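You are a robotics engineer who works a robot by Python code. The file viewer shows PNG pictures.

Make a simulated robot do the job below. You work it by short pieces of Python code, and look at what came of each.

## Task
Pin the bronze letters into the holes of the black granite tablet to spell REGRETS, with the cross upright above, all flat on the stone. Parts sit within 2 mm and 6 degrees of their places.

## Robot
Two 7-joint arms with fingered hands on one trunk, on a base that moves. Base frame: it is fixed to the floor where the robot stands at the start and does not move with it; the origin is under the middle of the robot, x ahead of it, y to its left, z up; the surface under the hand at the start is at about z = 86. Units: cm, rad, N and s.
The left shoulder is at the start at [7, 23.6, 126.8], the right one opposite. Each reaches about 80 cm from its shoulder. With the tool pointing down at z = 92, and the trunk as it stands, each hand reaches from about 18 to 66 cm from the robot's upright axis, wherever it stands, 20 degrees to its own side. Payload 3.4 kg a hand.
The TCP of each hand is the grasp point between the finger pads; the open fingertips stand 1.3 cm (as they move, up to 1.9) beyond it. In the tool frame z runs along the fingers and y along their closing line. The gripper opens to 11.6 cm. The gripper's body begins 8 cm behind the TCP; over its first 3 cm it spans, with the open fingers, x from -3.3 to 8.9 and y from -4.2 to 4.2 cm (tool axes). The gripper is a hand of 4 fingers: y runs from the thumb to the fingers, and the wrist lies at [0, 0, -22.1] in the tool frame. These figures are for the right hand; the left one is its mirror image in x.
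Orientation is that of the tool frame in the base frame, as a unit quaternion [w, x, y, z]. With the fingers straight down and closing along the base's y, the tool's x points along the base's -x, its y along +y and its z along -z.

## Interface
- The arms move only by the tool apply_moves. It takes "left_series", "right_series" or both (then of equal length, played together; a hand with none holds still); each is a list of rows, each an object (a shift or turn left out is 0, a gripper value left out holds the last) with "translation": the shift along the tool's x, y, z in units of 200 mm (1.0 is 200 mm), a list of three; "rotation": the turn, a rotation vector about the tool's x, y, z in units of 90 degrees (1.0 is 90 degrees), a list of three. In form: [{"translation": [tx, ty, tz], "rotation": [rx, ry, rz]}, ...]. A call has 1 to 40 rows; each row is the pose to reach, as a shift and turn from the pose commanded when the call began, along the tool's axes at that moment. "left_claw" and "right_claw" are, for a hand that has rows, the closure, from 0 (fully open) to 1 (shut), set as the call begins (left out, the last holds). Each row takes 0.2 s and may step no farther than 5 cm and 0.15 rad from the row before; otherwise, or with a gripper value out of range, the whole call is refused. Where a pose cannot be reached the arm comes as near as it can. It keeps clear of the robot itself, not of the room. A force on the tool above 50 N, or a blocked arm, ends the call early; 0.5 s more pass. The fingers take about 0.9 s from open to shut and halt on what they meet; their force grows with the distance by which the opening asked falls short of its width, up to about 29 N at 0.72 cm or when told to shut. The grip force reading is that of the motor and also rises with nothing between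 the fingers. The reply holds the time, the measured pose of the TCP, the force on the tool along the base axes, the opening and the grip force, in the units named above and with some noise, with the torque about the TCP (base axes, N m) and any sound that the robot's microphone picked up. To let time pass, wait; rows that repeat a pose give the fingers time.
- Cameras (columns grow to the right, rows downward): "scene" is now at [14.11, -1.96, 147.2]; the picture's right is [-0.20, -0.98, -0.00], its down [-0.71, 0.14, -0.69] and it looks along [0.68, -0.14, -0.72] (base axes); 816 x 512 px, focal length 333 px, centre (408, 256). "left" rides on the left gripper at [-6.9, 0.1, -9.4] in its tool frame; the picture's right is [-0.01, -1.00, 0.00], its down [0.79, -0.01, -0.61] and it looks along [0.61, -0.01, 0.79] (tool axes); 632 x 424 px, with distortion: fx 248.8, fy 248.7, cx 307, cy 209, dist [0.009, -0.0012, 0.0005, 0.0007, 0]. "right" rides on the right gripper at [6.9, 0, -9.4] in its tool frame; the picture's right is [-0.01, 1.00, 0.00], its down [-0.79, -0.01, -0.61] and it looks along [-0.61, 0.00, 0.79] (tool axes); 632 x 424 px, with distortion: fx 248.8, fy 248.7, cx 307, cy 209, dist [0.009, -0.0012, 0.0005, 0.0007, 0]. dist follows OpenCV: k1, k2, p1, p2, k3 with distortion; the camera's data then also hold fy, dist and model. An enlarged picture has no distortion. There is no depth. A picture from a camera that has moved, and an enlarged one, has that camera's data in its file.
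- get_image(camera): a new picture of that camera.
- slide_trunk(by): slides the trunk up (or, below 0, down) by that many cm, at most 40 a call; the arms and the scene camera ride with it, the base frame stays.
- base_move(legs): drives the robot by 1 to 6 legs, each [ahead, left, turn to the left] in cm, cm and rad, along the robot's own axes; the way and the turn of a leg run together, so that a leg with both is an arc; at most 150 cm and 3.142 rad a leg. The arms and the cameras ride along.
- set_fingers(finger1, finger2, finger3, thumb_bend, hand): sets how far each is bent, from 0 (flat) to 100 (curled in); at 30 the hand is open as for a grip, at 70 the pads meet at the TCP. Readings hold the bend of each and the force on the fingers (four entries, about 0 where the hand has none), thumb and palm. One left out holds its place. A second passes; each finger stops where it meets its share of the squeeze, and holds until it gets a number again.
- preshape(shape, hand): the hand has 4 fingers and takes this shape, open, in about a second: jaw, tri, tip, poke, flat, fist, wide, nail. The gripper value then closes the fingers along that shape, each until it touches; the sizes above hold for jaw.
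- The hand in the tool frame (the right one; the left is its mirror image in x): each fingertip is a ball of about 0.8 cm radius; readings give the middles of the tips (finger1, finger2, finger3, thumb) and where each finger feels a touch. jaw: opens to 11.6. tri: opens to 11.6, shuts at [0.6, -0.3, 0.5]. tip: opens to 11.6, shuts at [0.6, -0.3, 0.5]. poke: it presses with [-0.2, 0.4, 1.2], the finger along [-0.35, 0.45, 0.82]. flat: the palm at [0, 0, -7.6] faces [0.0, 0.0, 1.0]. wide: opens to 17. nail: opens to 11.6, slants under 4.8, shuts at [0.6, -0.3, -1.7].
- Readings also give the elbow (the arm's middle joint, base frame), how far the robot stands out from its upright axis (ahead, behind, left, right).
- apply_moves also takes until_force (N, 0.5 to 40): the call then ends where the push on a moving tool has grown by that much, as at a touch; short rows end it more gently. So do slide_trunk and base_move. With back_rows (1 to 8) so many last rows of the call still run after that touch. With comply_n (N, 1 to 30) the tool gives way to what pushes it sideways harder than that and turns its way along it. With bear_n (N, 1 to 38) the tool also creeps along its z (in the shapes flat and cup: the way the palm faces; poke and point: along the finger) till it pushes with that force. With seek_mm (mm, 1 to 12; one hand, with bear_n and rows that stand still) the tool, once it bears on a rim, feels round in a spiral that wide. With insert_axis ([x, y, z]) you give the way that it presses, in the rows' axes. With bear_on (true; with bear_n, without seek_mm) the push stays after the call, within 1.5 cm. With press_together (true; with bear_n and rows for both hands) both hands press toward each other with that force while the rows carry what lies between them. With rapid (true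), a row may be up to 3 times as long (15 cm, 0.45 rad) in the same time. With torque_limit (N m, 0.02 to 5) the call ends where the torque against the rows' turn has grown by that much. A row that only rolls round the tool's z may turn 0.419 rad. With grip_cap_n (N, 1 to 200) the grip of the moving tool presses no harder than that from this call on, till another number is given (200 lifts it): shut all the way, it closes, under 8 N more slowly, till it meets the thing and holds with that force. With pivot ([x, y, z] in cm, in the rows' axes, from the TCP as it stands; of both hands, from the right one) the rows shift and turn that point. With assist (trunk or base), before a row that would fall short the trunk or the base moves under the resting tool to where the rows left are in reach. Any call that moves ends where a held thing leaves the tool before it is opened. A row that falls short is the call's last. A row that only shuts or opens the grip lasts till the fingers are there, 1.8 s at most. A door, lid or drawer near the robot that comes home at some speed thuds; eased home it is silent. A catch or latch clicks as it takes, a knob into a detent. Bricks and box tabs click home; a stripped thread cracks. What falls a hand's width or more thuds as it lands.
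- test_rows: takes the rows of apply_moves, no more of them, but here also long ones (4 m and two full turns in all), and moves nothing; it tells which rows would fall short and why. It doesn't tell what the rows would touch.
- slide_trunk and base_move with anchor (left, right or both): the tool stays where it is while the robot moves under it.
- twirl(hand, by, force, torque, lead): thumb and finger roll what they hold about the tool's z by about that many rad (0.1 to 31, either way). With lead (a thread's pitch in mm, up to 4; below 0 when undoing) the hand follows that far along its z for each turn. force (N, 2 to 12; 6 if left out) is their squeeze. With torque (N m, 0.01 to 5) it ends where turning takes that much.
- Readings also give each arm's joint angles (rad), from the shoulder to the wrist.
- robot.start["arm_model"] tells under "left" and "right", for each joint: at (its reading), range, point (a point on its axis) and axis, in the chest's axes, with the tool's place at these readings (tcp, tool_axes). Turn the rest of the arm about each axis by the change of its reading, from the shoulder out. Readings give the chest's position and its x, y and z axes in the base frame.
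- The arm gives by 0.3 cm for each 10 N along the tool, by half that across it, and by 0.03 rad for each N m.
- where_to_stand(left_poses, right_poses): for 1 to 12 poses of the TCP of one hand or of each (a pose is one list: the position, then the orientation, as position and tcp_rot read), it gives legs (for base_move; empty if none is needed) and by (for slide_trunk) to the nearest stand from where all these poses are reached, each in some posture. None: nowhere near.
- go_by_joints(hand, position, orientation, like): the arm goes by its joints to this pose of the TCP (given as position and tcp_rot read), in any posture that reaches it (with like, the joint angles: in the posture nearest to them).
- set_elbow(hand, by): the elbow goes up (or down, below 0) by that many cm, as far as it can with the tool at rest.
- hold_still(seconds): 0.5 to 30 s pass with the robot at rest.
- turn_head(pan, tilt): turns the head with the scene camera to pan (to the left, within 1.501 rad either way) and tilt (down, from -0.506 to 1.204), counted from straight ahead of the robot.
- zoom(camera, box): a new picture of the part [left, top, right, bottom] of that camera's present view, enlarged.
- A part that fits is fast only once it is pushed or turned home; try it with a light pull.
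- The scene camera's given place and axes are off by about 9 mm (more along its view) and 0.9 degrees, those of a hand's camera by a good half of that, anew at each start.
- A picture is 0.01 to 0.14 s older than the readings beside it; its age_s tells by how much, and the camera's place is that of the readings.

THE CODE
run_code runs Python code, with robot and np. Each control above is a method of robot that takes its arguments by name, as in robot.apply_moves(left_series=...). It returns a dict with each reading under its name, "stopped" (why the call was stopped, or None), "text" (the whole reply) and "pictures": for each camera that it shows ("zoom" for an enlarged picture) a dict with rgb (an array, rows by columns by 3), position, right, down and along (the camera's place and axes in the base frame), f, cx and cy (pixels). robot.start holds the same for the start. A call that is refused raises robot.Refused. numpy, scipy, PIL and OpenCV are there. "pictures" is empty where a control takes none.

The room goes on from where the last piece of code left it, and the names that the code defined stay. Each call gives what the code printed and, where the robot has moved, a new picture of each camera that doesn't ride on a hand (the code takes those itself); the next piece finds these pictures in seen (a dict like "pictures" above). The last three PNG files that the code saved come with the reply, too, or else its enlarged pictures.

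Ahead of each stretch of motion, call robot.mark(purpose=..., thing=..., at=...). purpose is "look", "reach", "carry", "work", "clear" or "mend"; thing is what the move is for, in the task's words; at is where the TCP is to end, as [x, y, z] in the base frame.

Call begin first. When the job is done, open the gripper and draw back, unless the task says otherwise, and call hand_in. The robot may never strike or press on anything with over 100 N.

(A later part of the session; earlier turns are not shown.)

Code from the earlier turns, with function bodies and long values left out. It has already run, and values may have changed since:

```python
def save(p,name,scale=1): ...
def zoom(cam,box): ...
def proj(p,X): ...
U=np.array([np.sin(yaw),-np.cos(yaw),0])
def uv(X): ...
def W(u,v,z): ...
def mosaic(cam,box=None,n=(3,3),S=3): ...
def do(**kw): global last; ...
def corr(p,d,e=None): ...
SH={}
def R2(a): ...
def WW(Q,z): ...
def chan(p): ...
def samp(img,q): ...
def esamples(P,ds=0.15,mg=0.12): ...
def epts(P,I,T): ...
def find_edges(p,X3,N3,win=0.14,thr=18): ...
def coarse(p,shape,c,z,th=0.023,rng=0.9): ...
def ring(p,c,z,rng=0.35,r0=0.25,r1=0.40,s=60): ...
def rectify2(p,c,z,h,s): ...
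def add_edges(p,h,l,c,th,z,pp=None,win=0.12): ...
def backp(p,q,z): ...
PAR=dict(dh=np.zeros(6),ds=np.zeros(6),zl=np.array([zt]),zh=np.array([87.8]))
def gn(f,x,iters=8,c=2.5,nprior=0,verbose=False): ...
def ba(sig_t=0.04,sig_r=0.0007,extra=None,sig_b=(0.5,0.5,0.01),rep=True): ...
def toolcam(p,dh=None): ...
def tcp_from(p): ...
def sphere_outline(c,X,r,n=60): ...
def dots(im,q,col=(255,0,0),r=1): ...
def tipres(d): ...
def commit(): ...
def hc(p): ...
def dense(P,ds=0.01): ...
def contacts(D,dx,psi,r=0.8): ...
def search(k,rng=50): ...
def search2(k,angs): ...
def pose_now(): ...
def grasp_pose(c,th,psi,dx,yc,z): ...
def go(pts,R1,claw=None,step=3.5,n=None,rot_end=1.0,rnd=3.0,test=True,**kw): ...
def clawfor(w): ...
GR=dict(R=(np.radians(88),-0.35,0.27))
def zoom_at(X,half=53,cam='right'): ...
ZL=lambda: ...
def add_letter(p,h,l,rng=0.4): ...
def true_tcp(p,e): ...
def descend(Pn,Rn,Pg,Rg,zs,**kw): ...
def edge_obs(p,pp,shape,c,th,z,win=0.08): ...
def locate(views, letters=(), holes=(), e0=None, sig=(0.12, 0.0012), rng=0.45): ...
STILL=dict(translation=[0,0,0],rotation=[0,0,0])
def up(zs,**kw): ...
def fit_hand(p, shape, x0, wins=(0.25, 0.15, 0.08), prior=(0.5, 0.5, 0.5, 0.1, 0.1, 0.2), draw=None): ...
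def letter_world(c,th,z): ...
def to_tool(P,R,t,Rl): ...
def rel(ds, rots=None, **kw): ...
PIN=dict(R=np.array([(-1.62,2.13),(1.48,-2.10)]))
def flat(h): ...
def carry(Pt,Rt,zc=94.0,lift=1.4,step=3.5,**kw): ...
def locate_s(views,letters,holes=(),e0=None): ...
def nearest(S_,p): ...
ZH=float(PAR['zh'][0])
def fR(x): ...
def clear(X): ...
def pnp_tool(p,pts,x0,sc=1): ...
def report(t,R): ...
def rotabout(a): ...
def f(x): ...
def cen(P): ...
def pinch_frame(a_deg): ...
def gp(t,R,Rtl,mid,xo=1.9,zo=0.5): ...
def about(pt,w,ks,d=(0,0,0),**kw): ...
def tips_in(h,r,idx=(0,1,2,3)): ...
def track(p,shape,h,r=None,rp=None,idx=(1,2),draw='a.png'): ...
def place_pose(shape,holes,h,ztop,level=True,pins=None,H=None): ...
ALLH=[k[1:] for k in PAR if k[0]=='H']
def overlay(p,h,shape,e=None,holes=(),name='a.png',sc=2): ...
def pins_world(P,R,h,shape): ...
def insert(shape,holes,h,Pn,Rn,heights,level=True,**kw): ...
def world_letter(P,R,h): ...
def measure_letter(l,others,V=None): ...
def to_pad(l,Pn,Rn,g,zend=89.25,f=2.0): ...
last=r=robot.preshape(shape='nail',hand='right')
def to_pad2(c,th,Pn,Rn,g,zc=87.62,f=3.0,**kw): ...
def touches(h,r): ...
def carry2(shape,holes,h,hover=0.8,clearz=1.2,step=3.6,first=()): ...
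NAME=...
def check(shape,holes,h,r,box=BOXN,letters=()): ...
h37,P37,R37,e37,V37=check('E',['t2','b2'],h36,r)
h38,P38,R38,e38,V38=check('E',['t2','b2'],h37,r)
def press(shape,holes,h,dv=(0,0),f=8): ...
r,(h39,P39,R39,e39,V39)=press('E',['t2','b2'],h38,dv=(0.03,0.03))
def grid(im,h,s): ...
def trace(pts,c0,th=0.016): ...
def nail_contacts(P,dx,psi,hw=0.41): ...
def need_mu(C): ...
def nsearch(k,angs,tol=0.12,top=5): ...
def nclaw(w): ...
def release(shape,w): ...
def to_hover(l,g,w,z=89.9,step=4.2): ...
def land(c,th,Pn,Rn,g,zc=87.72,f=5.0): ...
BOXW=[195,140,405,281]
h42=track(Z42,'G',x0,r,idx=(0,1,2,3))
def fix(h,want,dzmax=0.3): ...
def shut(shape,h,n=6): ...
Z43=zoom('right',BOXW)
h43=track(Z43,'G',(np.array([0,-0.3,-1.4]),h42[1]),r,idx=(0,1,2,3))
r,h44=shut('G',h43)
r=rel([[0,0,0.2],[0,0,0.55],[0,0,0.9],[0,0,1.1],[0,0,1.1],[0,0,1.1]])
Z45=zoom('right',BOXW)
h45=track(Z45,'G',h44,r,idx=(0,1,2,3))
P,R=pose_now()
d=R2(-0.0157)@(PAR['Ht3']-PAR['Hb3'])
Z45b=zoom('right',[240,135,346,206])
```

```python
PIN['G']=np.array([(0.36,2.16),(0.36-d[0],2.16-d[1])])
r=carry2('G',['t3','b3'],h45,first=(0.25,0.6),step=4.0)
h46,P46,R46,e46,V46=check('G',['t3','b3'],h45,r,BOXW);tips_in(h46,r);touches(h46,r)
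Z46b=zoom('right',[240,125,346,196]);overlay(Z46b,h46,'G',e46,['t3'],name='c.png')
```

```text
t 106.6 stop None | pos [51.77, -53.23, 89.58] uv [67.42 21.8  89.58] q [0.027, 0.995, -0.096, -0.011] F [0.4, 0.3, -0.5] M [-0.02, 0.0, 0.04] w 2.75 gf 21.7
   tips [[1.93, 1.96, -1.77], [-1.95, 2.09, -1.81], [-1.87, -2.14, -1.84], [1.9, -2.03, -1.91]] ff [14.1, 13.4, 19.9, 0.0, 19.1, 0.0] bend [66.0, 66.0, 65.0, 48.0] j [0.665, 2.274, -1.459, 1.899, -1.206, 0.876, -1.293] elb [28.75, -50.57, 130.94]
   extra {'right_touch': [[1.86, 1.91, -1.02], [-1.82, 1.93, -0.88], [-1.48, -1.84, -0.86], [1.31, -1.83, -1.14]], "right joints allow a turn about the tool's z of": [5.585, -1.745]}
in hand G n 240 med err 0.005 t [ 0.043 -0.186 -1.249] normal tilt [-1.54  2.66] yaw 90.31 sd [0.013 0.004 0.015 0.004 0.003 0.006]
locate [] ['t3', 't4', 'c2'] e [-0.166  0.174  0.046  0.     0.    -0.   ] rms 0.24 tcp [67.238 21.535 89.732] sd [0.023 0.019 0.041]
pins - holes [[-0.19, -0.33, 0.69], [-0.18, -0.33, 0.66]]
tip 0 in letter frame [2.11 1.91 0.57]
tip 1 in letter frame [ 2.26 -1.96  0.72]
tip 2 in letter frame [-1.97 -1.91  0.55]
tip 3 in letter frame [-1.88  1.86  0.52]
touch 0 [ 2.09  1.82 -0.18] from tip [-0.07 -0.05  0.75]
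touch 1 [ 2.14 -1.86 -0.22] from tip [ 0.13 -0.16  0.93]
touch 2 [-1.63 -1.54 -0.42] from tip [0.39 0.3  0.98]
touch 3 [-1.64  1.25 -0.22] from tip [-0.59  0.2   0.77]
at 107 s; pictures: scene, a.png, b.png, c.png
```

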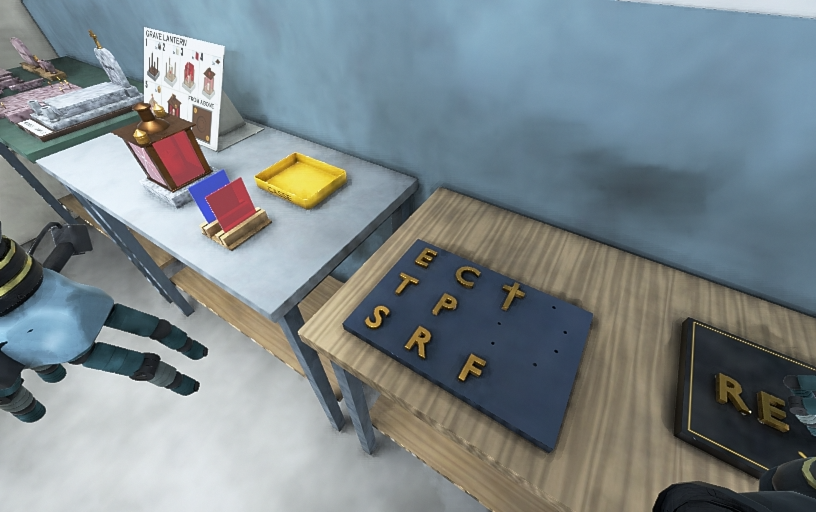

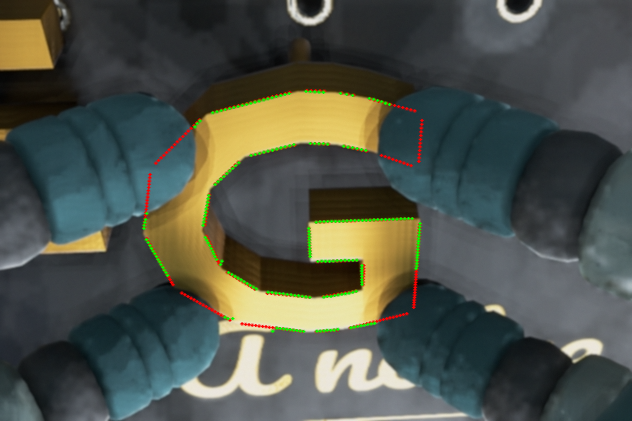

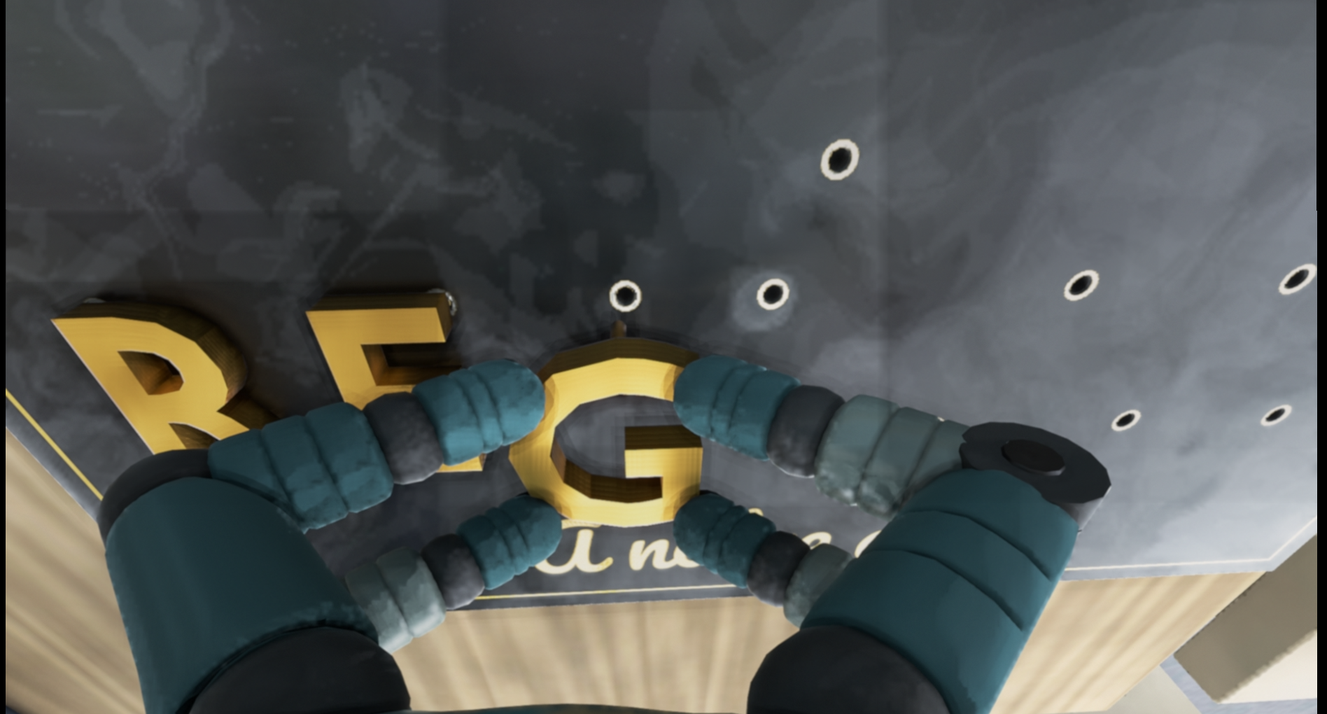

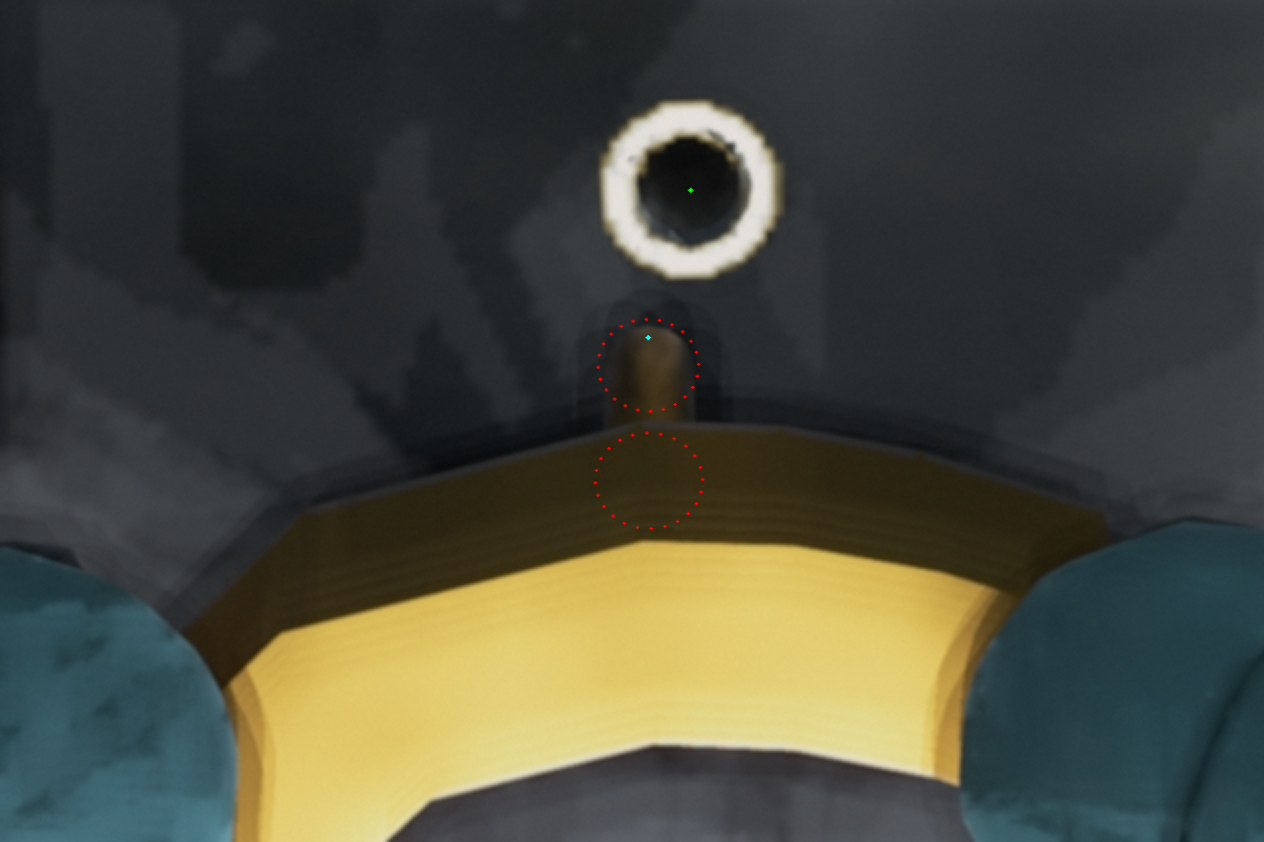

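```python
def seat(shape,holes,h,P,R,box=BOXW,letters=(),two=True):
    r=last
    if two:
        r=insert(shape,holes,h,P,R,[0.5,0.33,0.25,0.25],until_force=6)
        h,P,R,e,Vw=check(shape,holes,h,r,box,letters)
        off=pins_world(P,R,h,shape)[:,:2]-np.array([PAR['H'+k] for k in holes])
        assert np.abs(off).max()<0.22,off
        hs=[0.12,-0.02,-0.17,-0.35,-0.55,-0.78,-1.0]
    else: hs=[0.6,0.38,0.2,0.05,-0.1,-0.27,-0.47,-0.7,-0.9,-1.05]
    robot.mark(purpose='work',thing=NAME[shape],at=[float(x) for x in place_pose(shape,holes,h,ZH+0.85)[0]])
    r=insert(shape,holes,h,P,R,hs+[-1.15,-1.28,-1.4,-1.52,-1.64,-1.76],until_force=8)
    h,P,R,e,Vw=check(shape,holes,h,r,box,letters);t,th=world_letter(P,R,h)
    return r,h,P,R,t
r,h47,P47,R47,t=seat('G',['t3','b3'],h46,P46,R46)
```

```text
t 107.5 stop None | pos [52.17, -53.5, 89.33] uv [67.6  22.25 89.33] q [0.023, 0.995, -0.097, -0.014] F [0.0, 0.1, -1.4] M [-0.02, -0.02, 0.0] w 2.75 gf 21.9
   tips [[1.93, 1.96, -1.77], [-1.95, 2.09, -1.81], [-1.87, -2.14, -1.84], [1.9, -2.03, -1.91]] ff [14.1, 13.5, 19.8, 0.0, 19.1, 0.1] bend [66.0, 66.0, 65.0, 48.0] j [0.67, 2.253, -1.464, 1.866, -1.192, 0.885, -1.316] elb [28.87, -50.53, 130.51]
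   extra {'right_touch': [[1.88, 1.94, -1.04], [-1.87, 1.9, -0.87], [-1.38, -1.91, -0.89], [1.39, -1.81, -1.05]], "right joints allow a turn about the tool's z of": [5.585, -1.745]}
in hand G n 246 med err 0.004 t [ 0.049 -0.186 -1.255] normal tilt [-1.61  2.7 ] yaw 90.45 sd [0.013 0.004 0.015 0.004 0.002 0.006]
locate [] ['t4', 'c2'] e [-0.177  0.268  0.139  0.     0.    -0.   ] rms 0.55 tcp [67.464 21.9   89.37 ] sd [0.031 0.025 0.065]
pins - holes [[0.03, 0.04, 0.32], [0.04, 0.04, 0.31]]
t 110.8 stop stopped in row 13 (right hand): the force on the tool changed by as much as was asked; the commanded pose now lies on the row's line, as far along as the tool got | pos [51.99, -53.42, 87.71] uv [67.56 22.05 87.71] q [0.021, 0.995, -0.101, -0.014] F [0.7, -2.3, -0.3] M [0.03, -0.02, 0.03] w 2.75 gf 21.9
   tips [[1.93, 1.96, -1.77], [-1.95, 2.09, -1.81], [-1.87, -2.14, -1.84], [1.9, -2.03, -1.91]] ff [14.5, 14.4, 20.0, 0.1, 19.1, 0.1] bend [66.0, 66.0, 65.0, 48.0] j [0.66, 2.217, -1.491, 1.852, -1.203, 0.843, -1.299] elb [29.69, -50.72, 130.09]
   extra {'right_touch': [[1.89, 1.89, -0.94], [-1.83, 1.89, -0.95], [-1.38, -1.93, -0.85], [1.46, -1.79, -1.05]], "right joints allow a turn about the tool's z of": [5.76, -1.745], 'stopped in row 13 (right hand)': "the force on the tool changed by as much as was asked; the commanded pose now lies on the row's line, as far along as the tool got"}
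in hand G n 210 med err 0.004 t [ 0.052 -0.19  -1.259] normal tilt [-1.54  2.64] yaw 90.50 sd [0.014 0.004 0.016 0.004 0.003 0.006]
locate [] ['t4', 'c2'] e [-0.127  0.173  0.109  0.     0.    -0.   ] rms 0.33 tcp [67.398 21.865 87.826] sd [0.031 0.024 0.058]
pins - holes [[-0.02, -0.0, -1.22], [-0.06, -0.01, -1.23]]
letter at [67.15  21.945 89.073] yaw 0.39 tilt [ 0.05 -0.08]
at 111 s; pictures: scene, a.png, b.png
```

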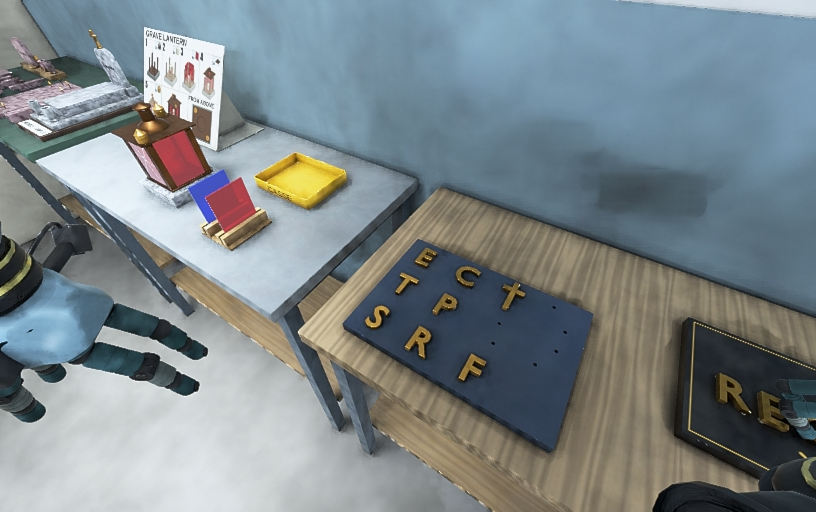

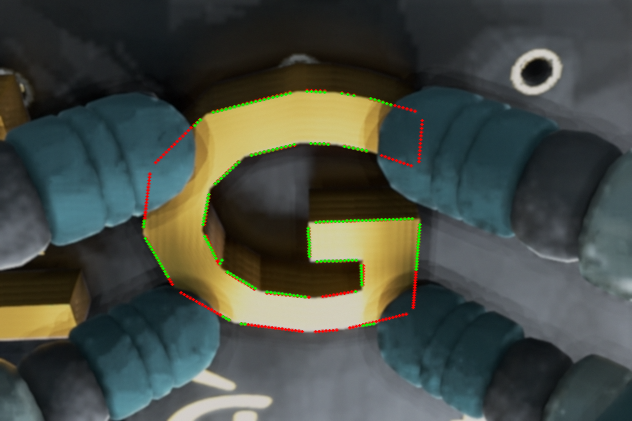

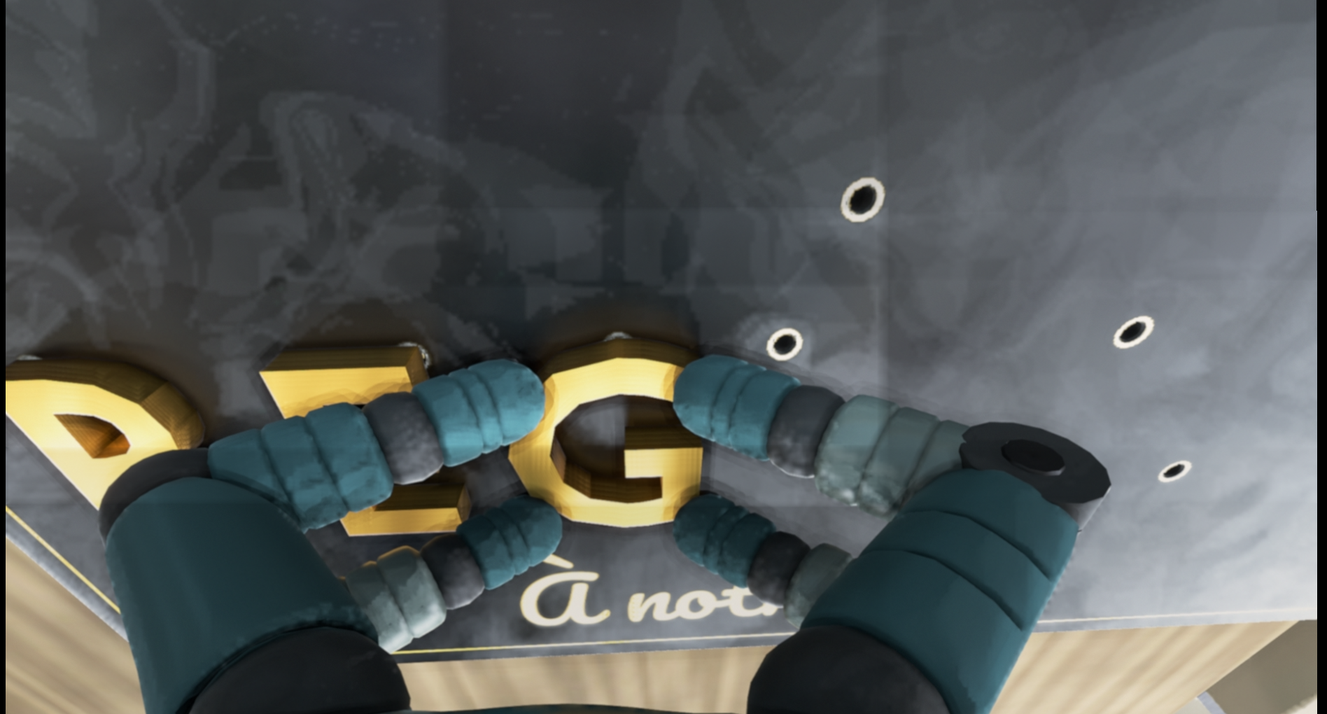

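```python
import inspect
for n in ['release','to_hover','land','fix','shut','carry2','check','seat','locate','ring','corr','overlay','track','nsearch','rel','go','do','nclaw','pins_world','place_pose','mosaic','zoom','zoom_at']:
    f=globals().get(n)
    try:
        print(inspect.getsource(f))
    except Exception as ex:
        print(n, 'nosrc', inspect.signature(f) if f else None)
print({k:np.round(v,3) for k,v in PAR.items()})
print(ALLH, PIN, GR)
```

```text
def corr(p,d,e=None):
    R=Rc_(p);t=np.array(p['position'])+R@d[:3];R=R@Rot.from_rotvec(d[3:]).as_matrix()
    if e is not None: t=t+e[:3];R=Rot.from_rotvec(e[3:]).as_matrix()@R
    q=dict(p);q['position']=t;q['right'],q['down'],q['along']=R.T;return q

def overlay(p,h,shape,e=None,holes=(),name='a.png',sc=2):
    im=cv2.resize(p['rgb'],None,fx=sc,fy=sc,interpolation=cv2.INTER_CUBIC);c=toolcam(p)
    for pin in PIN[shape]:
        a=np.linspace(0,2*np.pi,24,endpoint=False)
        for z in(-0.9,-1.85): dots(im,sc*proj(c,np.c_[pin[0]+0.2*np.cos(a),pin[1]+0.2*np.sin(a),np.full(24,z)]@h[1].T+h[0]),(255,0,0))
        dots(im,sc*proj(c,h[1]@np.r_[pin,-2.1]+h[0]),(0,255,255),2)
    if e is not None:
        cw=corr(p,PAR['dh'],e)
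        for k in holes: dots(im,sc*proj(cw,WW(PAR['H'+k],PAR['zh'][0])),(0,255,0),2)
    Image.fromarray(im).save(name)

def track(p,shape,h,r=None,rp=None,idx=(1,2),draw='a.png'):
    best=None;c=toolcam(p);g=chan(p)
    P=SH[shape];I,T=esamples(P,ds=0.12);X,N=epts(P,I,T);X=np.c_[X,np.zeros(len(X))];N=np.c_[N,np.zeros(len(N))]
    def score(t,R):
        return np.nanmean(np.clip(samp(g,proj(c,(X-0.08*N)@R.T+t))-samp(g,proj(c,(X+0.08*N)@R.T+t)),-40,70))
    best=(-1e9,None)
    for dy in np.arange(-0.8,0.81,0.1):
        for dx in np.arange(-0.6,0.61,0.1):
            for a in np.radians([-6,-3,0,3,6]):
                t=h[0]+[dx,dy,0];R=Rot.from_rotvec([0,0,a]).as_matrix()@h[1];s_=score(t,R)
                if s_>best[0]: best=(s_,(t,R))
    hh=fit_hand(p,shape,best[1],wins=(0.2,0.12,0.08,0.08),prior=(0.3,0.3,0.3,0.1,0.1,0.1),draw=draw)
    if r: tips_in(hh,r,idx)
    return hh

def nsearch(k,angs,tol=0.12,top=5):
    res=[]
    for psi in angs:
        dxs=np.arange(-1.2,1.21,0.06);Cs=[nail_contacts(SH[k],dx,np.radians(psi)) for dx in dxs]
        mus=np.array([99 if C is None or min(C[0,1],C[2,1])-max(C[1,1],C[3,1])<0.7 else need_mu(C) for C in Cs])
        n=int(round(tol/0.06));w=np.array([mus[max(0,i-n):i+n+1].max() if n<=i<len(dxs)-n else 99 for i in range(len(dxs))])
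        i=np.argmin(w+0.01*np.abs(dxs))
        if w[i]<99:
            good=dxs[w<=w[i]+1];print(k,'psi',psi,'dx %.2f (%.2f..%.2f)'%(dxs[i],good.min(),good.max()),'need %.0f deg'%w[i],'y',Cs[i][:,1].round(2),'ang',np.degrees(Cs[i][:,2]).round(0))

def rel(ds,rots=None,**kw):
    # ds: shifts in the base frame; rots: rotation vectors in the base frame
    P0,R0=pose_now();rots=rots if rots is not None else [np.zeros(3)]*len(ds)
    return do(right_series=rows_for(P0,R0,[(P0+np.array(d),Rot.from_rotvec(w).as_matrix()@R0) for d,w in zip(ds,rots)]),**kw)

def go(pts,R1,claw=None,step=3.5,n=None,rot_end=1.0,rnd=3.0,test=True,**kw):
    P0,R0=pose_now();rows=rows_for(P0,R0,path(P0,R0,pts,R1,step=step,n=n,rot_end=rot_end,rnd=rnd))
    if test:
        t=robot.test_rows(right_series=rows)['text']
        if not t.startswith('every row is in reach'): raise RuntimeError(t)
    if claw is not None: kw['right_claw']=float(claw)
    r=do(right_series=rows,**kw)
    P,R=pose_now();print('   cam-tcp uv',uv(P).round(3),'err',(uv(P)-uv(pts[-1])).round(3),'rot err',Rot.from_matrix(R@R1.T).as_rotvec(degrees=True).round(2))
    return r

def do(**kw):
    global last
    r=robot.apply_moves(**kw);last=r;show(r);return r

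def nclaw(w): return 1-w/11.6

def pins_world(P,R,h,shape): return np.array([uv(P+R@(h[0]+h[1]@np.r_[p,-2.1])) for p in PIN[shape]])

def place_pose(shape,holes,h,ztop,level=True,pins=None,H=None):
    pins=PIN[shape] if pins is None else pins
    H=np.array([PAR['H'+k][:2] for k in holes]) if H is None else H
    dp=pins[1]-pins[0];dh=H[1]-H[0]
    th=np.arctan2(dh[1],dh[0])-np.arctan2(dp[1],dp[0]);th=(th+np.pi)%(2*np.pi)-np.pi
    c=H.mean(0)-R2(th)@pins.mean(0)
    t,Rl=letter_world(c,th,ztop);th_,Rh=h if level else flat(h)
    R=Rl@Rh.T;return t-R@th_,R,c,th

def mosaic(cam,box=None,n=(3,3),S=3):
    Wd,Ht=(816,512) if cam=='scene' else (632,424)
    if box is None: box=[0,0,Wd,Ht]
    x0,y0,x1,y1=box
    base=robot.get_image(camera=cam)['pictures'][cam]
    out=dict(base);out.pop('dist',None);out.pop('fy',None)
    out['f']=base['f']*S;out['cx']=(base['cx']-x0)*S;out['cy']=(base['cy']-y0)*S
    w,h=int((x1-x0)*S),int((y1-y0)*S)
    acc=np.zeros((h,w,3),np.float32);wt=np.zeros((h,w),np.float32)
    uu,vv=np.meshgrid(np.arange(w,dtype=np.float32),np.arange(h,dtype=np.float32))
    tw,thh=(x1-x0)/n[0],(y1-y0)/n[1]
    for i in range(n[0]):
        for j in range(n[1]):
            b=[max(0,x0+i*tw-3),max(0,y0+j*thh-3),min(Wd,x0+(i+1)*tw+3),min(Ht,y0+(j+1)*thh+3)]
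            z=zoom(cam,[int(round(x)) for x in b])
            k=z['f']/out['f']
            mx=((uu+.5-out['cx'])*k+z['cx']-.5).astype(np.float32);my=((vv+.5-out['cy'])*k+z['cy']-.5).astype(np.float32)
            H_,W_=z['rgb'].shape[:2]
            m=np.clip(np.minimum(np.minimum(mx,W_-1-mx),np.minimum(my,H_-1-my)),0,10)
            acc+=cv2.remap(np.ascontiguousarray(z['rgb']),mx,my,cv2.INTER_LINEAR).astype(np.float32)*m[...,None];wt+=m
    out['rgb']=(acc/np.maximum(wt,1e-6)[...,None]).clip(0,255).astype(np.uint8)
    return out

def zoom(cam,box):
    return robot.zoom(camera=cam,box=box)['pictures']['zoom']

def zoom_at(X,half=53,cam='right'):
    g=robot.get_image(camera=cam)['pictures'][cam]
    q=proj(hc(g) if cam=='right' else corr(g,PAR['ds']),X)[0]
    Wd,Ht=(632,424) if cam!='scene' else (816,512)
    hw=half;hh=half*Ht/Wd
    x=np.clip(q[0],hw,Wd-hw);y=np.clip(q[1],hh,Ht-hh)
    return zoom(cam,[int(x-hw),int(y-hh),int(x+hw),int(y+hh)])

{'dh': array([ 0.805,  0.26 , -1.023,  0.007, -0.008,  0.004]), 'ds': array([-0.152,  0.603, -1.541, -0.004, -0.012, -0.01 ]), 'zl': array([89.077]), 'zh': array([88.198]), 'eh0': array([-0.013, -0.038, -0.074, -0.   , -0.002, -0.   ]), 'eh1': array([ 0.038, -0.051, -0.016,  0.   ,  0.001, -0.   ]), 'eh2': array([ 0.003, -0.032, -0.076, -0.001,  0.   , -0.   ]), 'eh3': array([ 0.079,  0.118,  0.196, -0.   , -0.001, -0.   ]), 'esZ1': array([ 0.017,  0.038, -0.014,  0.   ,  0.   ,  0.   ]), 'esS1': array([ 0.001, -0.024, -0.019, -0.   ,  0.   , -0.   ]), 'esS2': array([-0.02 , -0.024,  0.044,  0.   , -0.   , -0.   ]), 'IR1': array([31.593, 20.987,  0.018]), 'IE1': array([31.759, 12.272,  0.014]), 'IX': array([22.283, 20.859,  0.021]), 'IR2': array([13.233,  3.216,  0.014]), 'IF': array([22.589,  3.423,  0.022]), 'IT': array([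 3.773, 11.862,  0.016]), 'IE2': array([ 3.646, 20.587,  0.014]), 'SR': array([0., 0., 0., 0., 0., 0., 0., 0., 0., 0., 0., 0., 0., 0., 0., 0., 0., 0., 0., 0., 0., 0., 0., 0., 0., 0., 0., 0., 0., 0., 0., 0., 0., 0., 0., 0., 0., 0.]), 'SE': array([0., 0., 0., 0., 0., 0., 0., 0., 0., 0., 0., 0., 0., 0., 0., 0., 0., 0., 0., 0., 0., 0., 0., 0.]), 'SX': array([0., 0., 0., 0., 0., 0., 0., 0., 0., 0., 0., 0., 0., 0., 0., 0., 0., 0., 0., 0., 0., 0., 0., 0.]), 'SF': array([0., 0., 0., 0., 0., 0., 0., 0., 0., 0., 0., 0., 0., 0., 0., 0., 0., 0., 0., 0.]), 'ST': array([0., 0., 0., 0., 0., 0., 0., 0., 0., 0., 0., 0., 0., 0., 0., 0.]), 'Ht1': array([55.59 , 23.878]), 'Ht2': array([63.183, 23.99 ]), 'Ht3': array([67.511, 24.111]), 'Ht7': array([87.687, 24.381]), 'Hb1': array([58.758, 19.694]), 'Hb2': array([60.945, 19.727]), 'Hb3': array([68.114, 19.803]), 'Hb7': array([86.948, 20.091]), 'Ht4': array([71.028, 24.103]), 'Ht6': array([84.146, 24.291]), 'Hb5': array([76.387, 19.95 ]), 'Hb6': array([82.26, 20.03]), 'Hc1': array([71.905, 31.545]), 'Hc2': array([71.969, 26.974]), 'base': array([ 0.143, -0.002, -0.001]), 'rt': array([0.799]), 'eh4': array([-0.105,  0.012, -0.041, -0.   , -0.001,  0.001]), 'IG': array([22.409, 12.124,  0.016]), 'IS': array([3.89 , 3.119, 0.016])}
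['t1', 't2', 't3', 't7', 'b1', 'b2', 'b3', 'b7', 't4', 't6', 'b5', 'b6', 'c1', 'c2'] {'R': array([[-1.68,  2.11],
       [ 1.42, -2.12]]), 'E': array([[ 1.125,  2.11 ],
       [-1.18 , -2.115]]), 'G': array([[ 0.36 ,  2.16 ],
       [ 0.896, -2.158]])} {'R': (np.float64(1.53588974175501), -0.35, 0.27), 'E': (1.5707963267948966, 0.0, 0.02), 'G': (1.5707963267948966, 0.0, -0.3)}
at 111 s; pictures: none, as the robot has not moved
```

```python
V47=mosaic('right',[0,0,632,340],(3,3),3)
e47,P,R,HO=locate([V47],(),ALLH)
save(V47,'a.png',0.7)
guess={'t4':(71.03,24.10),'b4':(74.2,19.92),'t5':(78.63,24.2),'b5':(76.39,19.95),'t6':(84.15,24.29),'b6':(82.26,20.03),'t7':(87.69,24.38),'b7':(86.95,20.09),'c1':(71.91,31.55),'c2':(71.97,26.97)}
for nm,V,e in [('37',V37,e37),('38',V38,e38),('39',V39,e39),('46',V46,e46),('47',V47,e47)]:
    pp=corr(V,PAR['dh'],e);out={}
    for k,g in guess.items():
        q=proj(pp,WW(np.array(g),ZH))[0]
        if 20<q[0]<V['rgb'].shape[1]-20 and 20<q[1]<V['rgb'].shape[0]-20:
            c,s=ring(pp,np.array(g),ZH,rng=0.45);out[k]=(c.round(2).tolist(),round(s,2))
    print(nm,uv(pp['position']).round(1),out)
```

```text
locate [] ['t4', 'c2'] e [-0.127  0.173  0.109  0.     0.    -0.   ] rms 0.34 tcp [67.398 21.865 87.826] sd [0.031 0.024 0.058]
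Traceback (most recent call last):
  File "code80", line 8, in <module>
    q=proj(pp,WW(np.array(g),ZH))[0]
              ~~^^^^^^^^^^^^^^^^
  File "code13", line 10, in WW
    def WW(Q,z): Q=np.atleast_2d(Q);return O+Q[:,:1]*U+Q[:,1:2]*V+np.array([0,0,1.])*np.reshape(z,(-1,1))
                                                       ~~~~~~~~^~
TypeError: unsupported operand type(s) for *: 'float' and 'dict'
at 111 s; pictures: a.png
```

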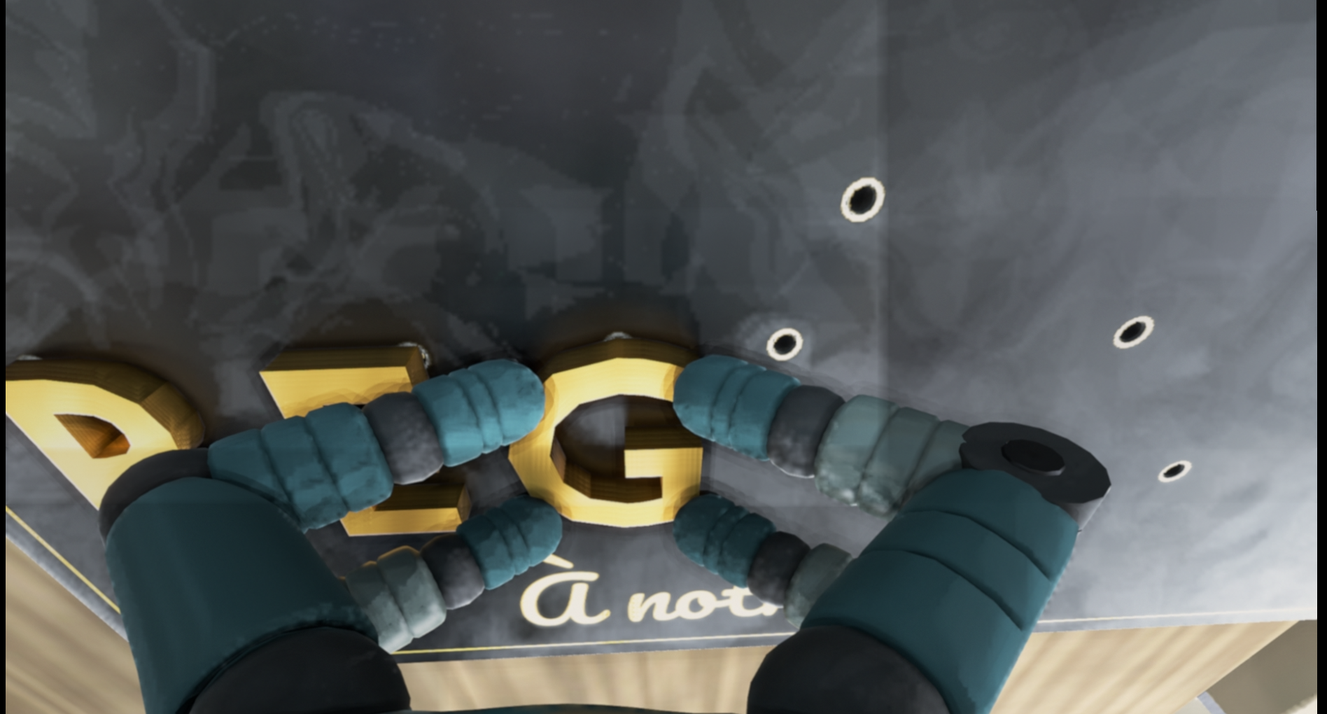

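```python
V=np.cross([0,0,1.],U);print(U,V,np.arctan2(V[1],V[0]),uv(P))
for nm,Vv,ee in [('37',V37,e37),('38',V38,e38),('39',V39,e39),('46',V46,e46),('47',V47,e47)]:
    pp=corr(Vv,PAR['dh'],ee);out={}
    for k,g_ in guess.items():
        q=proj(pp,WW(np.array(g_),ZH))[0]
        if 20<q[0]<Vv['rgb'].shape[1]-20 and 20<q[1]<Vv['rgb'].shape[0]-20:
            c,s=ring(pp,np.array(g_),ZH,rng=0.45);out[k]=(c.round(2).tolist(),round(s,2))
    print(nm,uv(pp['position']).round(1),out)
```

```text
[-0.215 -0.977  0.   ] [ 0.977 -0.215  0.   ] -0.217 [67.398 21.865 87.826]
37 [ 62.5  29.1 100.3] {'t4': ([71.03, 24.11], 0.89), 'b4': ([74.21, 19.92], 0.34), 't5': ([78.6, 24.19], 0.55), 'b5': ([76.39, 19.95], 0.79), 'c2': ([71.97, 26.97], 0.87)}
38 [62.9 29.  98.7] {'t4': ([71.03, 24.11], 0.88), 'b4': ([74.2, 19.94], 0.83), 'b5': ([76.38, 19.97], 0.75), 'c2': ([71.96, 26.97], 0.86)}
39 [62.9 29.1 98.3] {'t4': ([71.03, 24.11], 0.88), 'b4': ([74.2, 19.92], 0.82), 'b5': ([76.39, 19.95], 0.76), 'c2': ([71.97, 26.97], 0.87)}
46 [ 67.3  29.  100. ] {'t4': ([71.03, 24.11], 0.89), 'b4': ([74.35, 19.99], 0.31), 't5': ([78.62, 24.23], 0.84), 'b5': ([75.92, 19.78], 0.27), 't6': ([84.14, 24.31], 0.76), 'b6': ([82.26, 20.06], 0.76), 'b7': ([86.92, 20.1], 0.65), 'c2': ([71.96, 26.98], 0.9)}
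47 [67.7 29.4 98. ] {'t4': ([71.04, 24.11], 0.87), 'b4': ([73.7, 19.74], 0.3), 't5': ([78.6, 24.23], 0.83), 'b5': ([75.89, 19.41], 0.27), 'b6': ([82.23, 20.07], 0.68), 'c2': ([71.96, 26.97], 0.88)}
at 111 s; pictures: none, as the robot has not moved
```

```python
PAR['Hb4']=np.array([74.2,19.925]);PAR['Ht5']=np.array([78.61,24.22]);PAR['Hb6']=np.array([82.25,20.05]);PAR['Ht6']=np.array([84.145,24.30])
for k in('b4','t5'):
    if k not in ALLH: ALLH.append(k)
print({k:np.round(SH[k],2).tolist() for k in 'RTXS'})
nsearch('R',range(70,115,3))
```

```text
{'R': [[-1.92, -2.34], [-0.99, -2.34], [-1.0, -0.38], [-0.62, -0.44], [-0.3, -0.69], [0.19, -1.36], [0.82, -2.34], [1.92, -2.34], [1.16, -1.23], [0.89, -0.77], [0.53, -0.3], [0.28, -0.1], [0.57, 0.07], [0.85, 0.48], [0.96, 1.02], [0.77, 1.75], [0.19, 2.24], [-0.67, 2.41], [-1.92, 2.4]], 'T': [[-2.0, 2.35], [-1.99, 1.52], [-0.46, 1.51], [-0.46, -2.36], [0.45, -2.36], [0.45, 1.52], [2.0, 1.5], [1.99, 2.36]], 'X': [[-0.45, 3.36], [-0.47, 1.78], [-2.05, 1.77], [-2.04, 0.8], [-0.47, 0.8], [-0.49, -3.37], [0.51, -3.36], [0.53, 0.79], [2.12, 0.79], [2.11, 1.76], [0.53, 1.78], [0.55, 3.35]], 'S': [[1.23, 1.01], [1.23, 2.04], [0.75, 2.29], [0.4, 2.39], [0.03, 2.41], [-0.67, 2.23], [-1.19, 1.77], [-1.37, 1.08], [-0.84, 0.09], [0.11, -0.52], [0.54, -1.13], [0.54, -1.37], [0.39, -1.54], [-0.02, -1.62], [-0.51, -1.54], [-0.86, -1.33], [-1.35, -0.79], [-1.32, -1.97], [-0.83, -2.28], [-0.38, -2.39], [0.07, -2.41], [0.75, -2.24], [1.22, -1.77], [1.37, -1.08], [0.86, 0.02], [-0.06, 0.58], [-0.49, 1.17], [-0.47, 1.37], [-0.29, 1.55], [0.04, 1.62], [0.44, 1.56], [0.83, 1.36]]}
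R psi 70 dx -0.06 (-0.06..-0.06) need 25 deg y [ 1.48 -2.58  2.62 -0.45] ang [-20. -70.   0.  35.]
R psi 73 dx 0.00 (-0.06..0.06) need 13 deg y [ 1.55 -2.52  2.53 -0.47] ang [-17.   0.   0.  32.]
R psi 76 dx 0.00 (-0.18..0.24) need 15 deg y [ 1.6  -2.43  2.44 -0.54] ang [-14.   0.   0.  29.]
R psi 79 dx 0.00 (-0.30..0.24) need 16 deg y [ 1.66 -2.33  2.34 -0.6 ] ang [-11.   0.   0.  26.]
R psi 82 dx -0.84 (-0.84..-0.84) need 15 deg y [ 1.61  0.66  2.14 -0.81] ang [-8.  0. -8.  0.]
R psi 85 dx -0.54 (-0.54..-0.54) need 13 deg y [ 1.75 -2.12  2.08 -0.87] ang [-5.  0. -5.  0.]
R psi 88 dx -0.72 (-0.72..-0.72) need 9 deg y [ 1.84 -2.    1.97 -0.92] ang [-2.  0. -2.  0.]
R psi 91 dx -0.66 (-0.66..-0.66) need 2 deg y [ 1.96 -1.88  1.9  -0.98] ang [0. 0. 1. 0.]
R psi 94 dx -0.30 (-0.54..-0.30) need 7 deg y [ 2.08 -1.75  1.84 -0.98] ang [ 0.  0.  4. 11.]
R psi 97 dx -0.42 (-0.42..-0.42) need 8 deg y [ 2.19 -1.62  1.8  -1.05] ang [0. 0. 7. 8.]
R psi 100 dx -0.78 (-0.78..-0.78) need 6 deg y [-0.33 -1.49  1.82 -1.12] ang [-23.   0.  10.   0.]
R psi 103 dx -0.72 (-0.78..-0.72) need 4 deg y [-0.18 -1.35  1.79 -1.16] ang [-20.   0.  13.   0.]
R psi 106 dx -0.66 (-0.66..-0.66) need 11 deg y [-0.05 -1.2   1.76 -1.22] ang [-17.   0.  16.   0.]
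R psi 109 dx -0.54 (-0.54..-0.54) need 8 deg y [ 0.09 -1.06  1.7  -1.29] ang [-14.   0.  19.   0.]
R psi 112 dx -0.48 (-0.54..-0.48) need 8 deg y [ 0.21 -0.88  1.66 -1.37] ang [-11.  13.  22.   0.]
at 111 s; pictures: none, as the robot has not moved
```

```python
r=release('G',4.3)
GR['R']=(np.radians(91),-0.6,0.05)
r=to_hover('R2',GR['R'],4.75)
V48=mosaic('right',[0,0,632,340],(3,3),3)
e48,P,R,_=locate([V48],['R2','F','T','S','X','E2'])
Z=zoom('right',[205,110,395,237])
h=track(Z,'R',to_tool(P,R,*letter_world(PAR['IR2'][:2],PAR['IR2'][2],ZL())))
t,th=world_letter(P,R,h)
save(V48,'b.png',0.7);print(r['right_elbow'] if 'right_elbow' in r else '')
```

```text
t 113.0 stop None | pos [52.02, -53.27, 89.76] uv [67.4  22.05 89.76] q [0.021, 0.995, -0.101, -0.014] F [-0.1, 0.0, 0.1] M [-0.03, 0.0, 0.0] w 4.23 gf 0.1
   tips [[1.86, 2.65, -1.52], [-1.84, 2.68, -1.62], [-1.9, -2.7, -1.47], [1.86, -2.71, -1.44]] ff [0.0, 0.0, 0.1, 0.0, 0.0, 0.1] bend [60.0, 60.0, 59.0, 48.0] j [0.665, 2.264, -1.45, 1.871, -1.178, 0.894, -1.312] elb [28.47, -50.47, 130.88]
   extra {"right joints allow a turn about the tool's z of": [5.585, -1.745]}
t 118.0 stop None | pos [44.68, 3.74, 90.21] uv [13.31  2.61 90.21] q [-0.001, 0.995, -0.095, -0.003] F [-0.7, 0.8, -0.5] M [0.04, 0.0, 0.01] w 4.71 gf 0.1
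   tips [[1.94, 2.79, -1.37], [-1.97, 2.85, -1.35], [-1.86, -2.84, -1.44], [1.92, -2.82, -1.4]] ff [0.0, 0.1, 0.0, 0.1, 0.0, 0.1] bend [58.0, 58.0, 58.0, 48.0] j [1.052, 0.593, -1.227, 1.997, -1.946, 1.766, 0.457] elb [49.9, -26.05, 107.38]
   extra {"right joints allow a turn about the tool's z of": [2.618, -3.491]}
   cam-tcp uv [13.344  2.614 90.202] err [0.142 0.    0.302] rot err [ 0.01  0.36 -0.21]
locate [('R2', 157), ('F', 134), ('S', 104)] [] e [-0.111 -0.171  0.043  0.     0.001 -0.001] rms 0.22 tcp [13.526  2.537 90.249] sd [0.014 0.013 0.009]
in hand R n 254 med err 0.003 t [ 0.671 -0.29   1.219] normal tilt [-0.23 -0.05] yaw 90.58 sd [0.011 0.004 0.019 0.004 0.004 0.002]
letter at [13.22   3.192 89.026] yaw 0.96 tilt [-0.12  0.15]
[49.9, -26.05, 107.38]
at 118 s; pictures: scene, a.png, b.png
```

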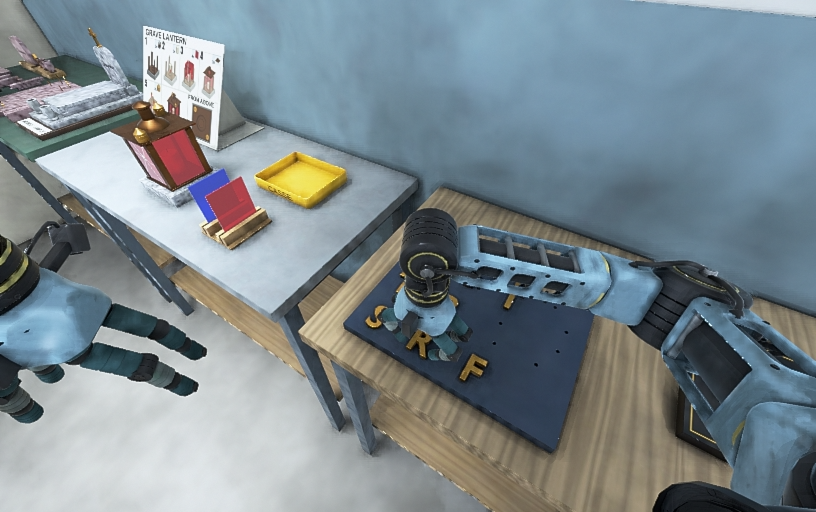

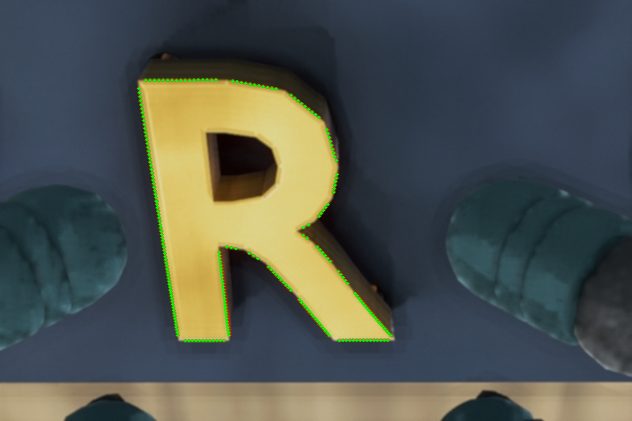

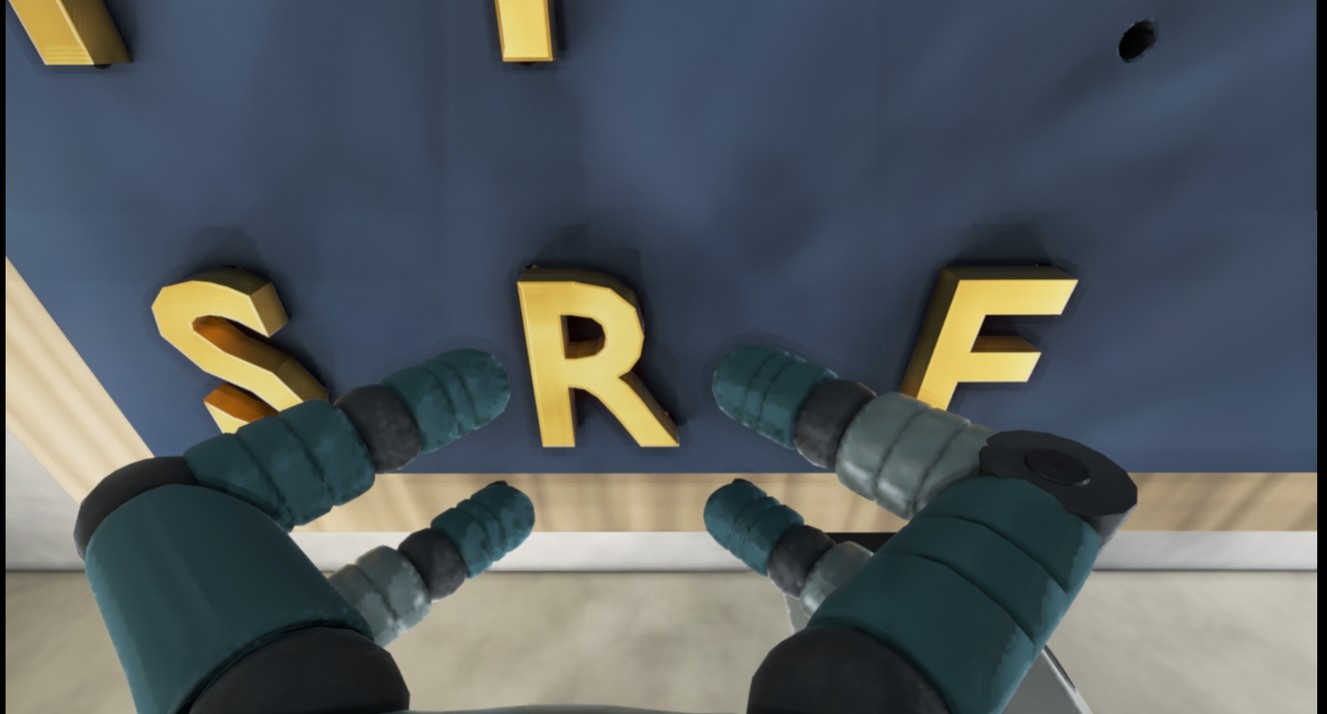

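```python
GR['R']=(np.radians(91),-0.58,0.08)
r,Pg,Rg=land(t[:2]+np.array([0.05,0]),th,P,R,GR['R'])
Z=zoom('right',BOXW);h=track(Z,'R',(np.array([0.58,0.08,-1.38]),h[1]),r,idx=(0,1,2,3))
```

```text
t 120.6 stop stopped in row 9 (right hand): the force on the tool changed by as much as was asked; the commanded pose now lies on the row's line, as far along as the tool got | pos [44.93, 4.09, 87.5] uv [12.92  2.78 87.5 ] q [-0.001, 0.996, -0.09, 0.001] F [0.6, 1.2, 2.3] M [-0.04, 0.03, 0.01] w 4.67 gf 0.0
   tips [[1.94, 2.79, -1.37], [-1.9, 2.85, -1.4], [-1.88, -2.87, -1.42], [1.92, -2.82, -1.4]] ff [0.8, 1.2, 0.2, 0.0, 0.0, 0.0] bend [58.0, 58.0, 58.0, 48.0] j [1.023, 0.588, -1.265, 1.957, -2.002, 1.712, 0.424] elb [49.58, -26.31, 106.61]
   extra {'right_touch': [[1.81, 2.86, -0.56], [-1.94, 2.84, -0.51], None, None], "right joints allow a turn about the tool's z of": [2.793, -3.491], 'stopped in row 9 (right hand)': "the force on the tool changed by as much as was asked; the commanded pose now lies on the row's line, as far along as the tool got"}
in hand R n 253 med err 0.003 t [ 0.352  0.123 -1.356] normal tilt [ 0.06 -0.29] yaw 91.09 sd [0.011 0.004 0.015 0.003 0.003 0.002]
tip 0 in letter frame [2.64 1.64 0.  ]
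tip 1 in letter frame [ 2.77 -2.2   0.03]
tip 2 in letter frame [-2.95 -2.29  0.08]
tip 3 in letter frame [-2.97  1.51  0.06]
at 121 s; pictures: scene, a.png
```

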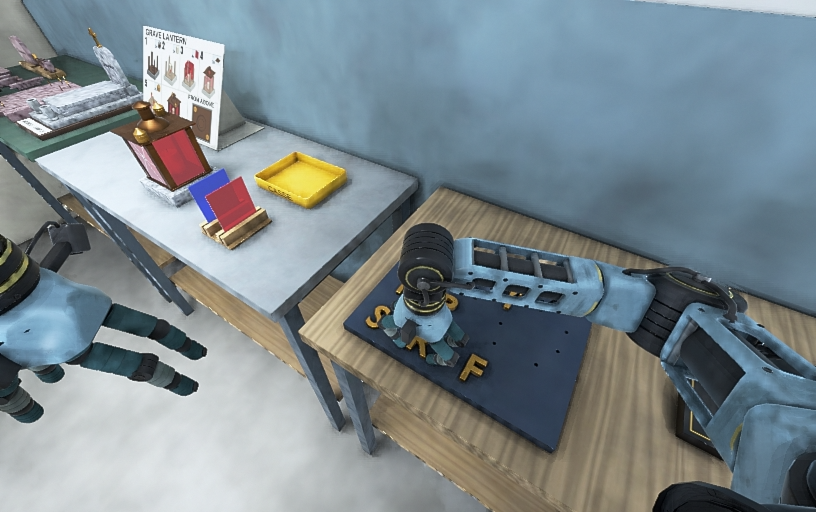

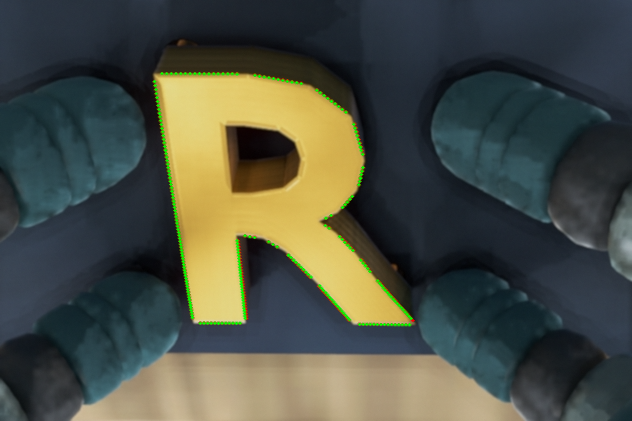

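```python
r=fix(h,(0.60,0.1,-1.32))
Z=zoom('right',BOXW);h=track(Z,'R',(np.array([0.58,0.08,-1.36]),h[1]),r,idx=(0,1,2,3))
```

```text
t 121.4 stop None | pos [44.68, 4.14, 87.54] uv [12.92  2.52 87.54] q [-0.001, 0.996, -0.09, 0.002] F [1.1, -0.3, 1.4] M [-0.05, 0.01, 0.07] w 4.72 gf 0.1
   tips [[1.91, 2.86, -1.27], [-1.87, 2.9, -1.43], [-1.87, -2.86, -1.41], [1.92, -2.82, -1.4]] ff [1.6, 0.3, 0.0, 0.0, 0.0, 0.1] bend [58.0, 58.0, 58.0, 48.0] j [1.023, 0.585, -1.267, 1.962, -2.004, 1.716, 0.433] elb [49.49, -25.75, 106.33]
   extra {'right_touch': [[1.76, 2.94, -0.39], None, None, None], "right joints allow a turn about the tool's z of": [2.793, -3.491]}
in hand R n 254 med err 0.003 t [ 0.625  0.104 -1.301] normal tilt [ 0.09 -0.28] yaw 91.15 sd [0.011 0.004 0.015 0.003 0.003 0.002]
tip 0 in letter frame [ 2.73  1.34 -0.04]
tip 1 in letter frame [ 2.85 -2.44  0.11]
tip 2 in letter frame [-2.91 -2.55  0.12]
tip 3 in letter frame [-2.95  1.24  0.12]
at 121 s; pictures: scene, a.png
```

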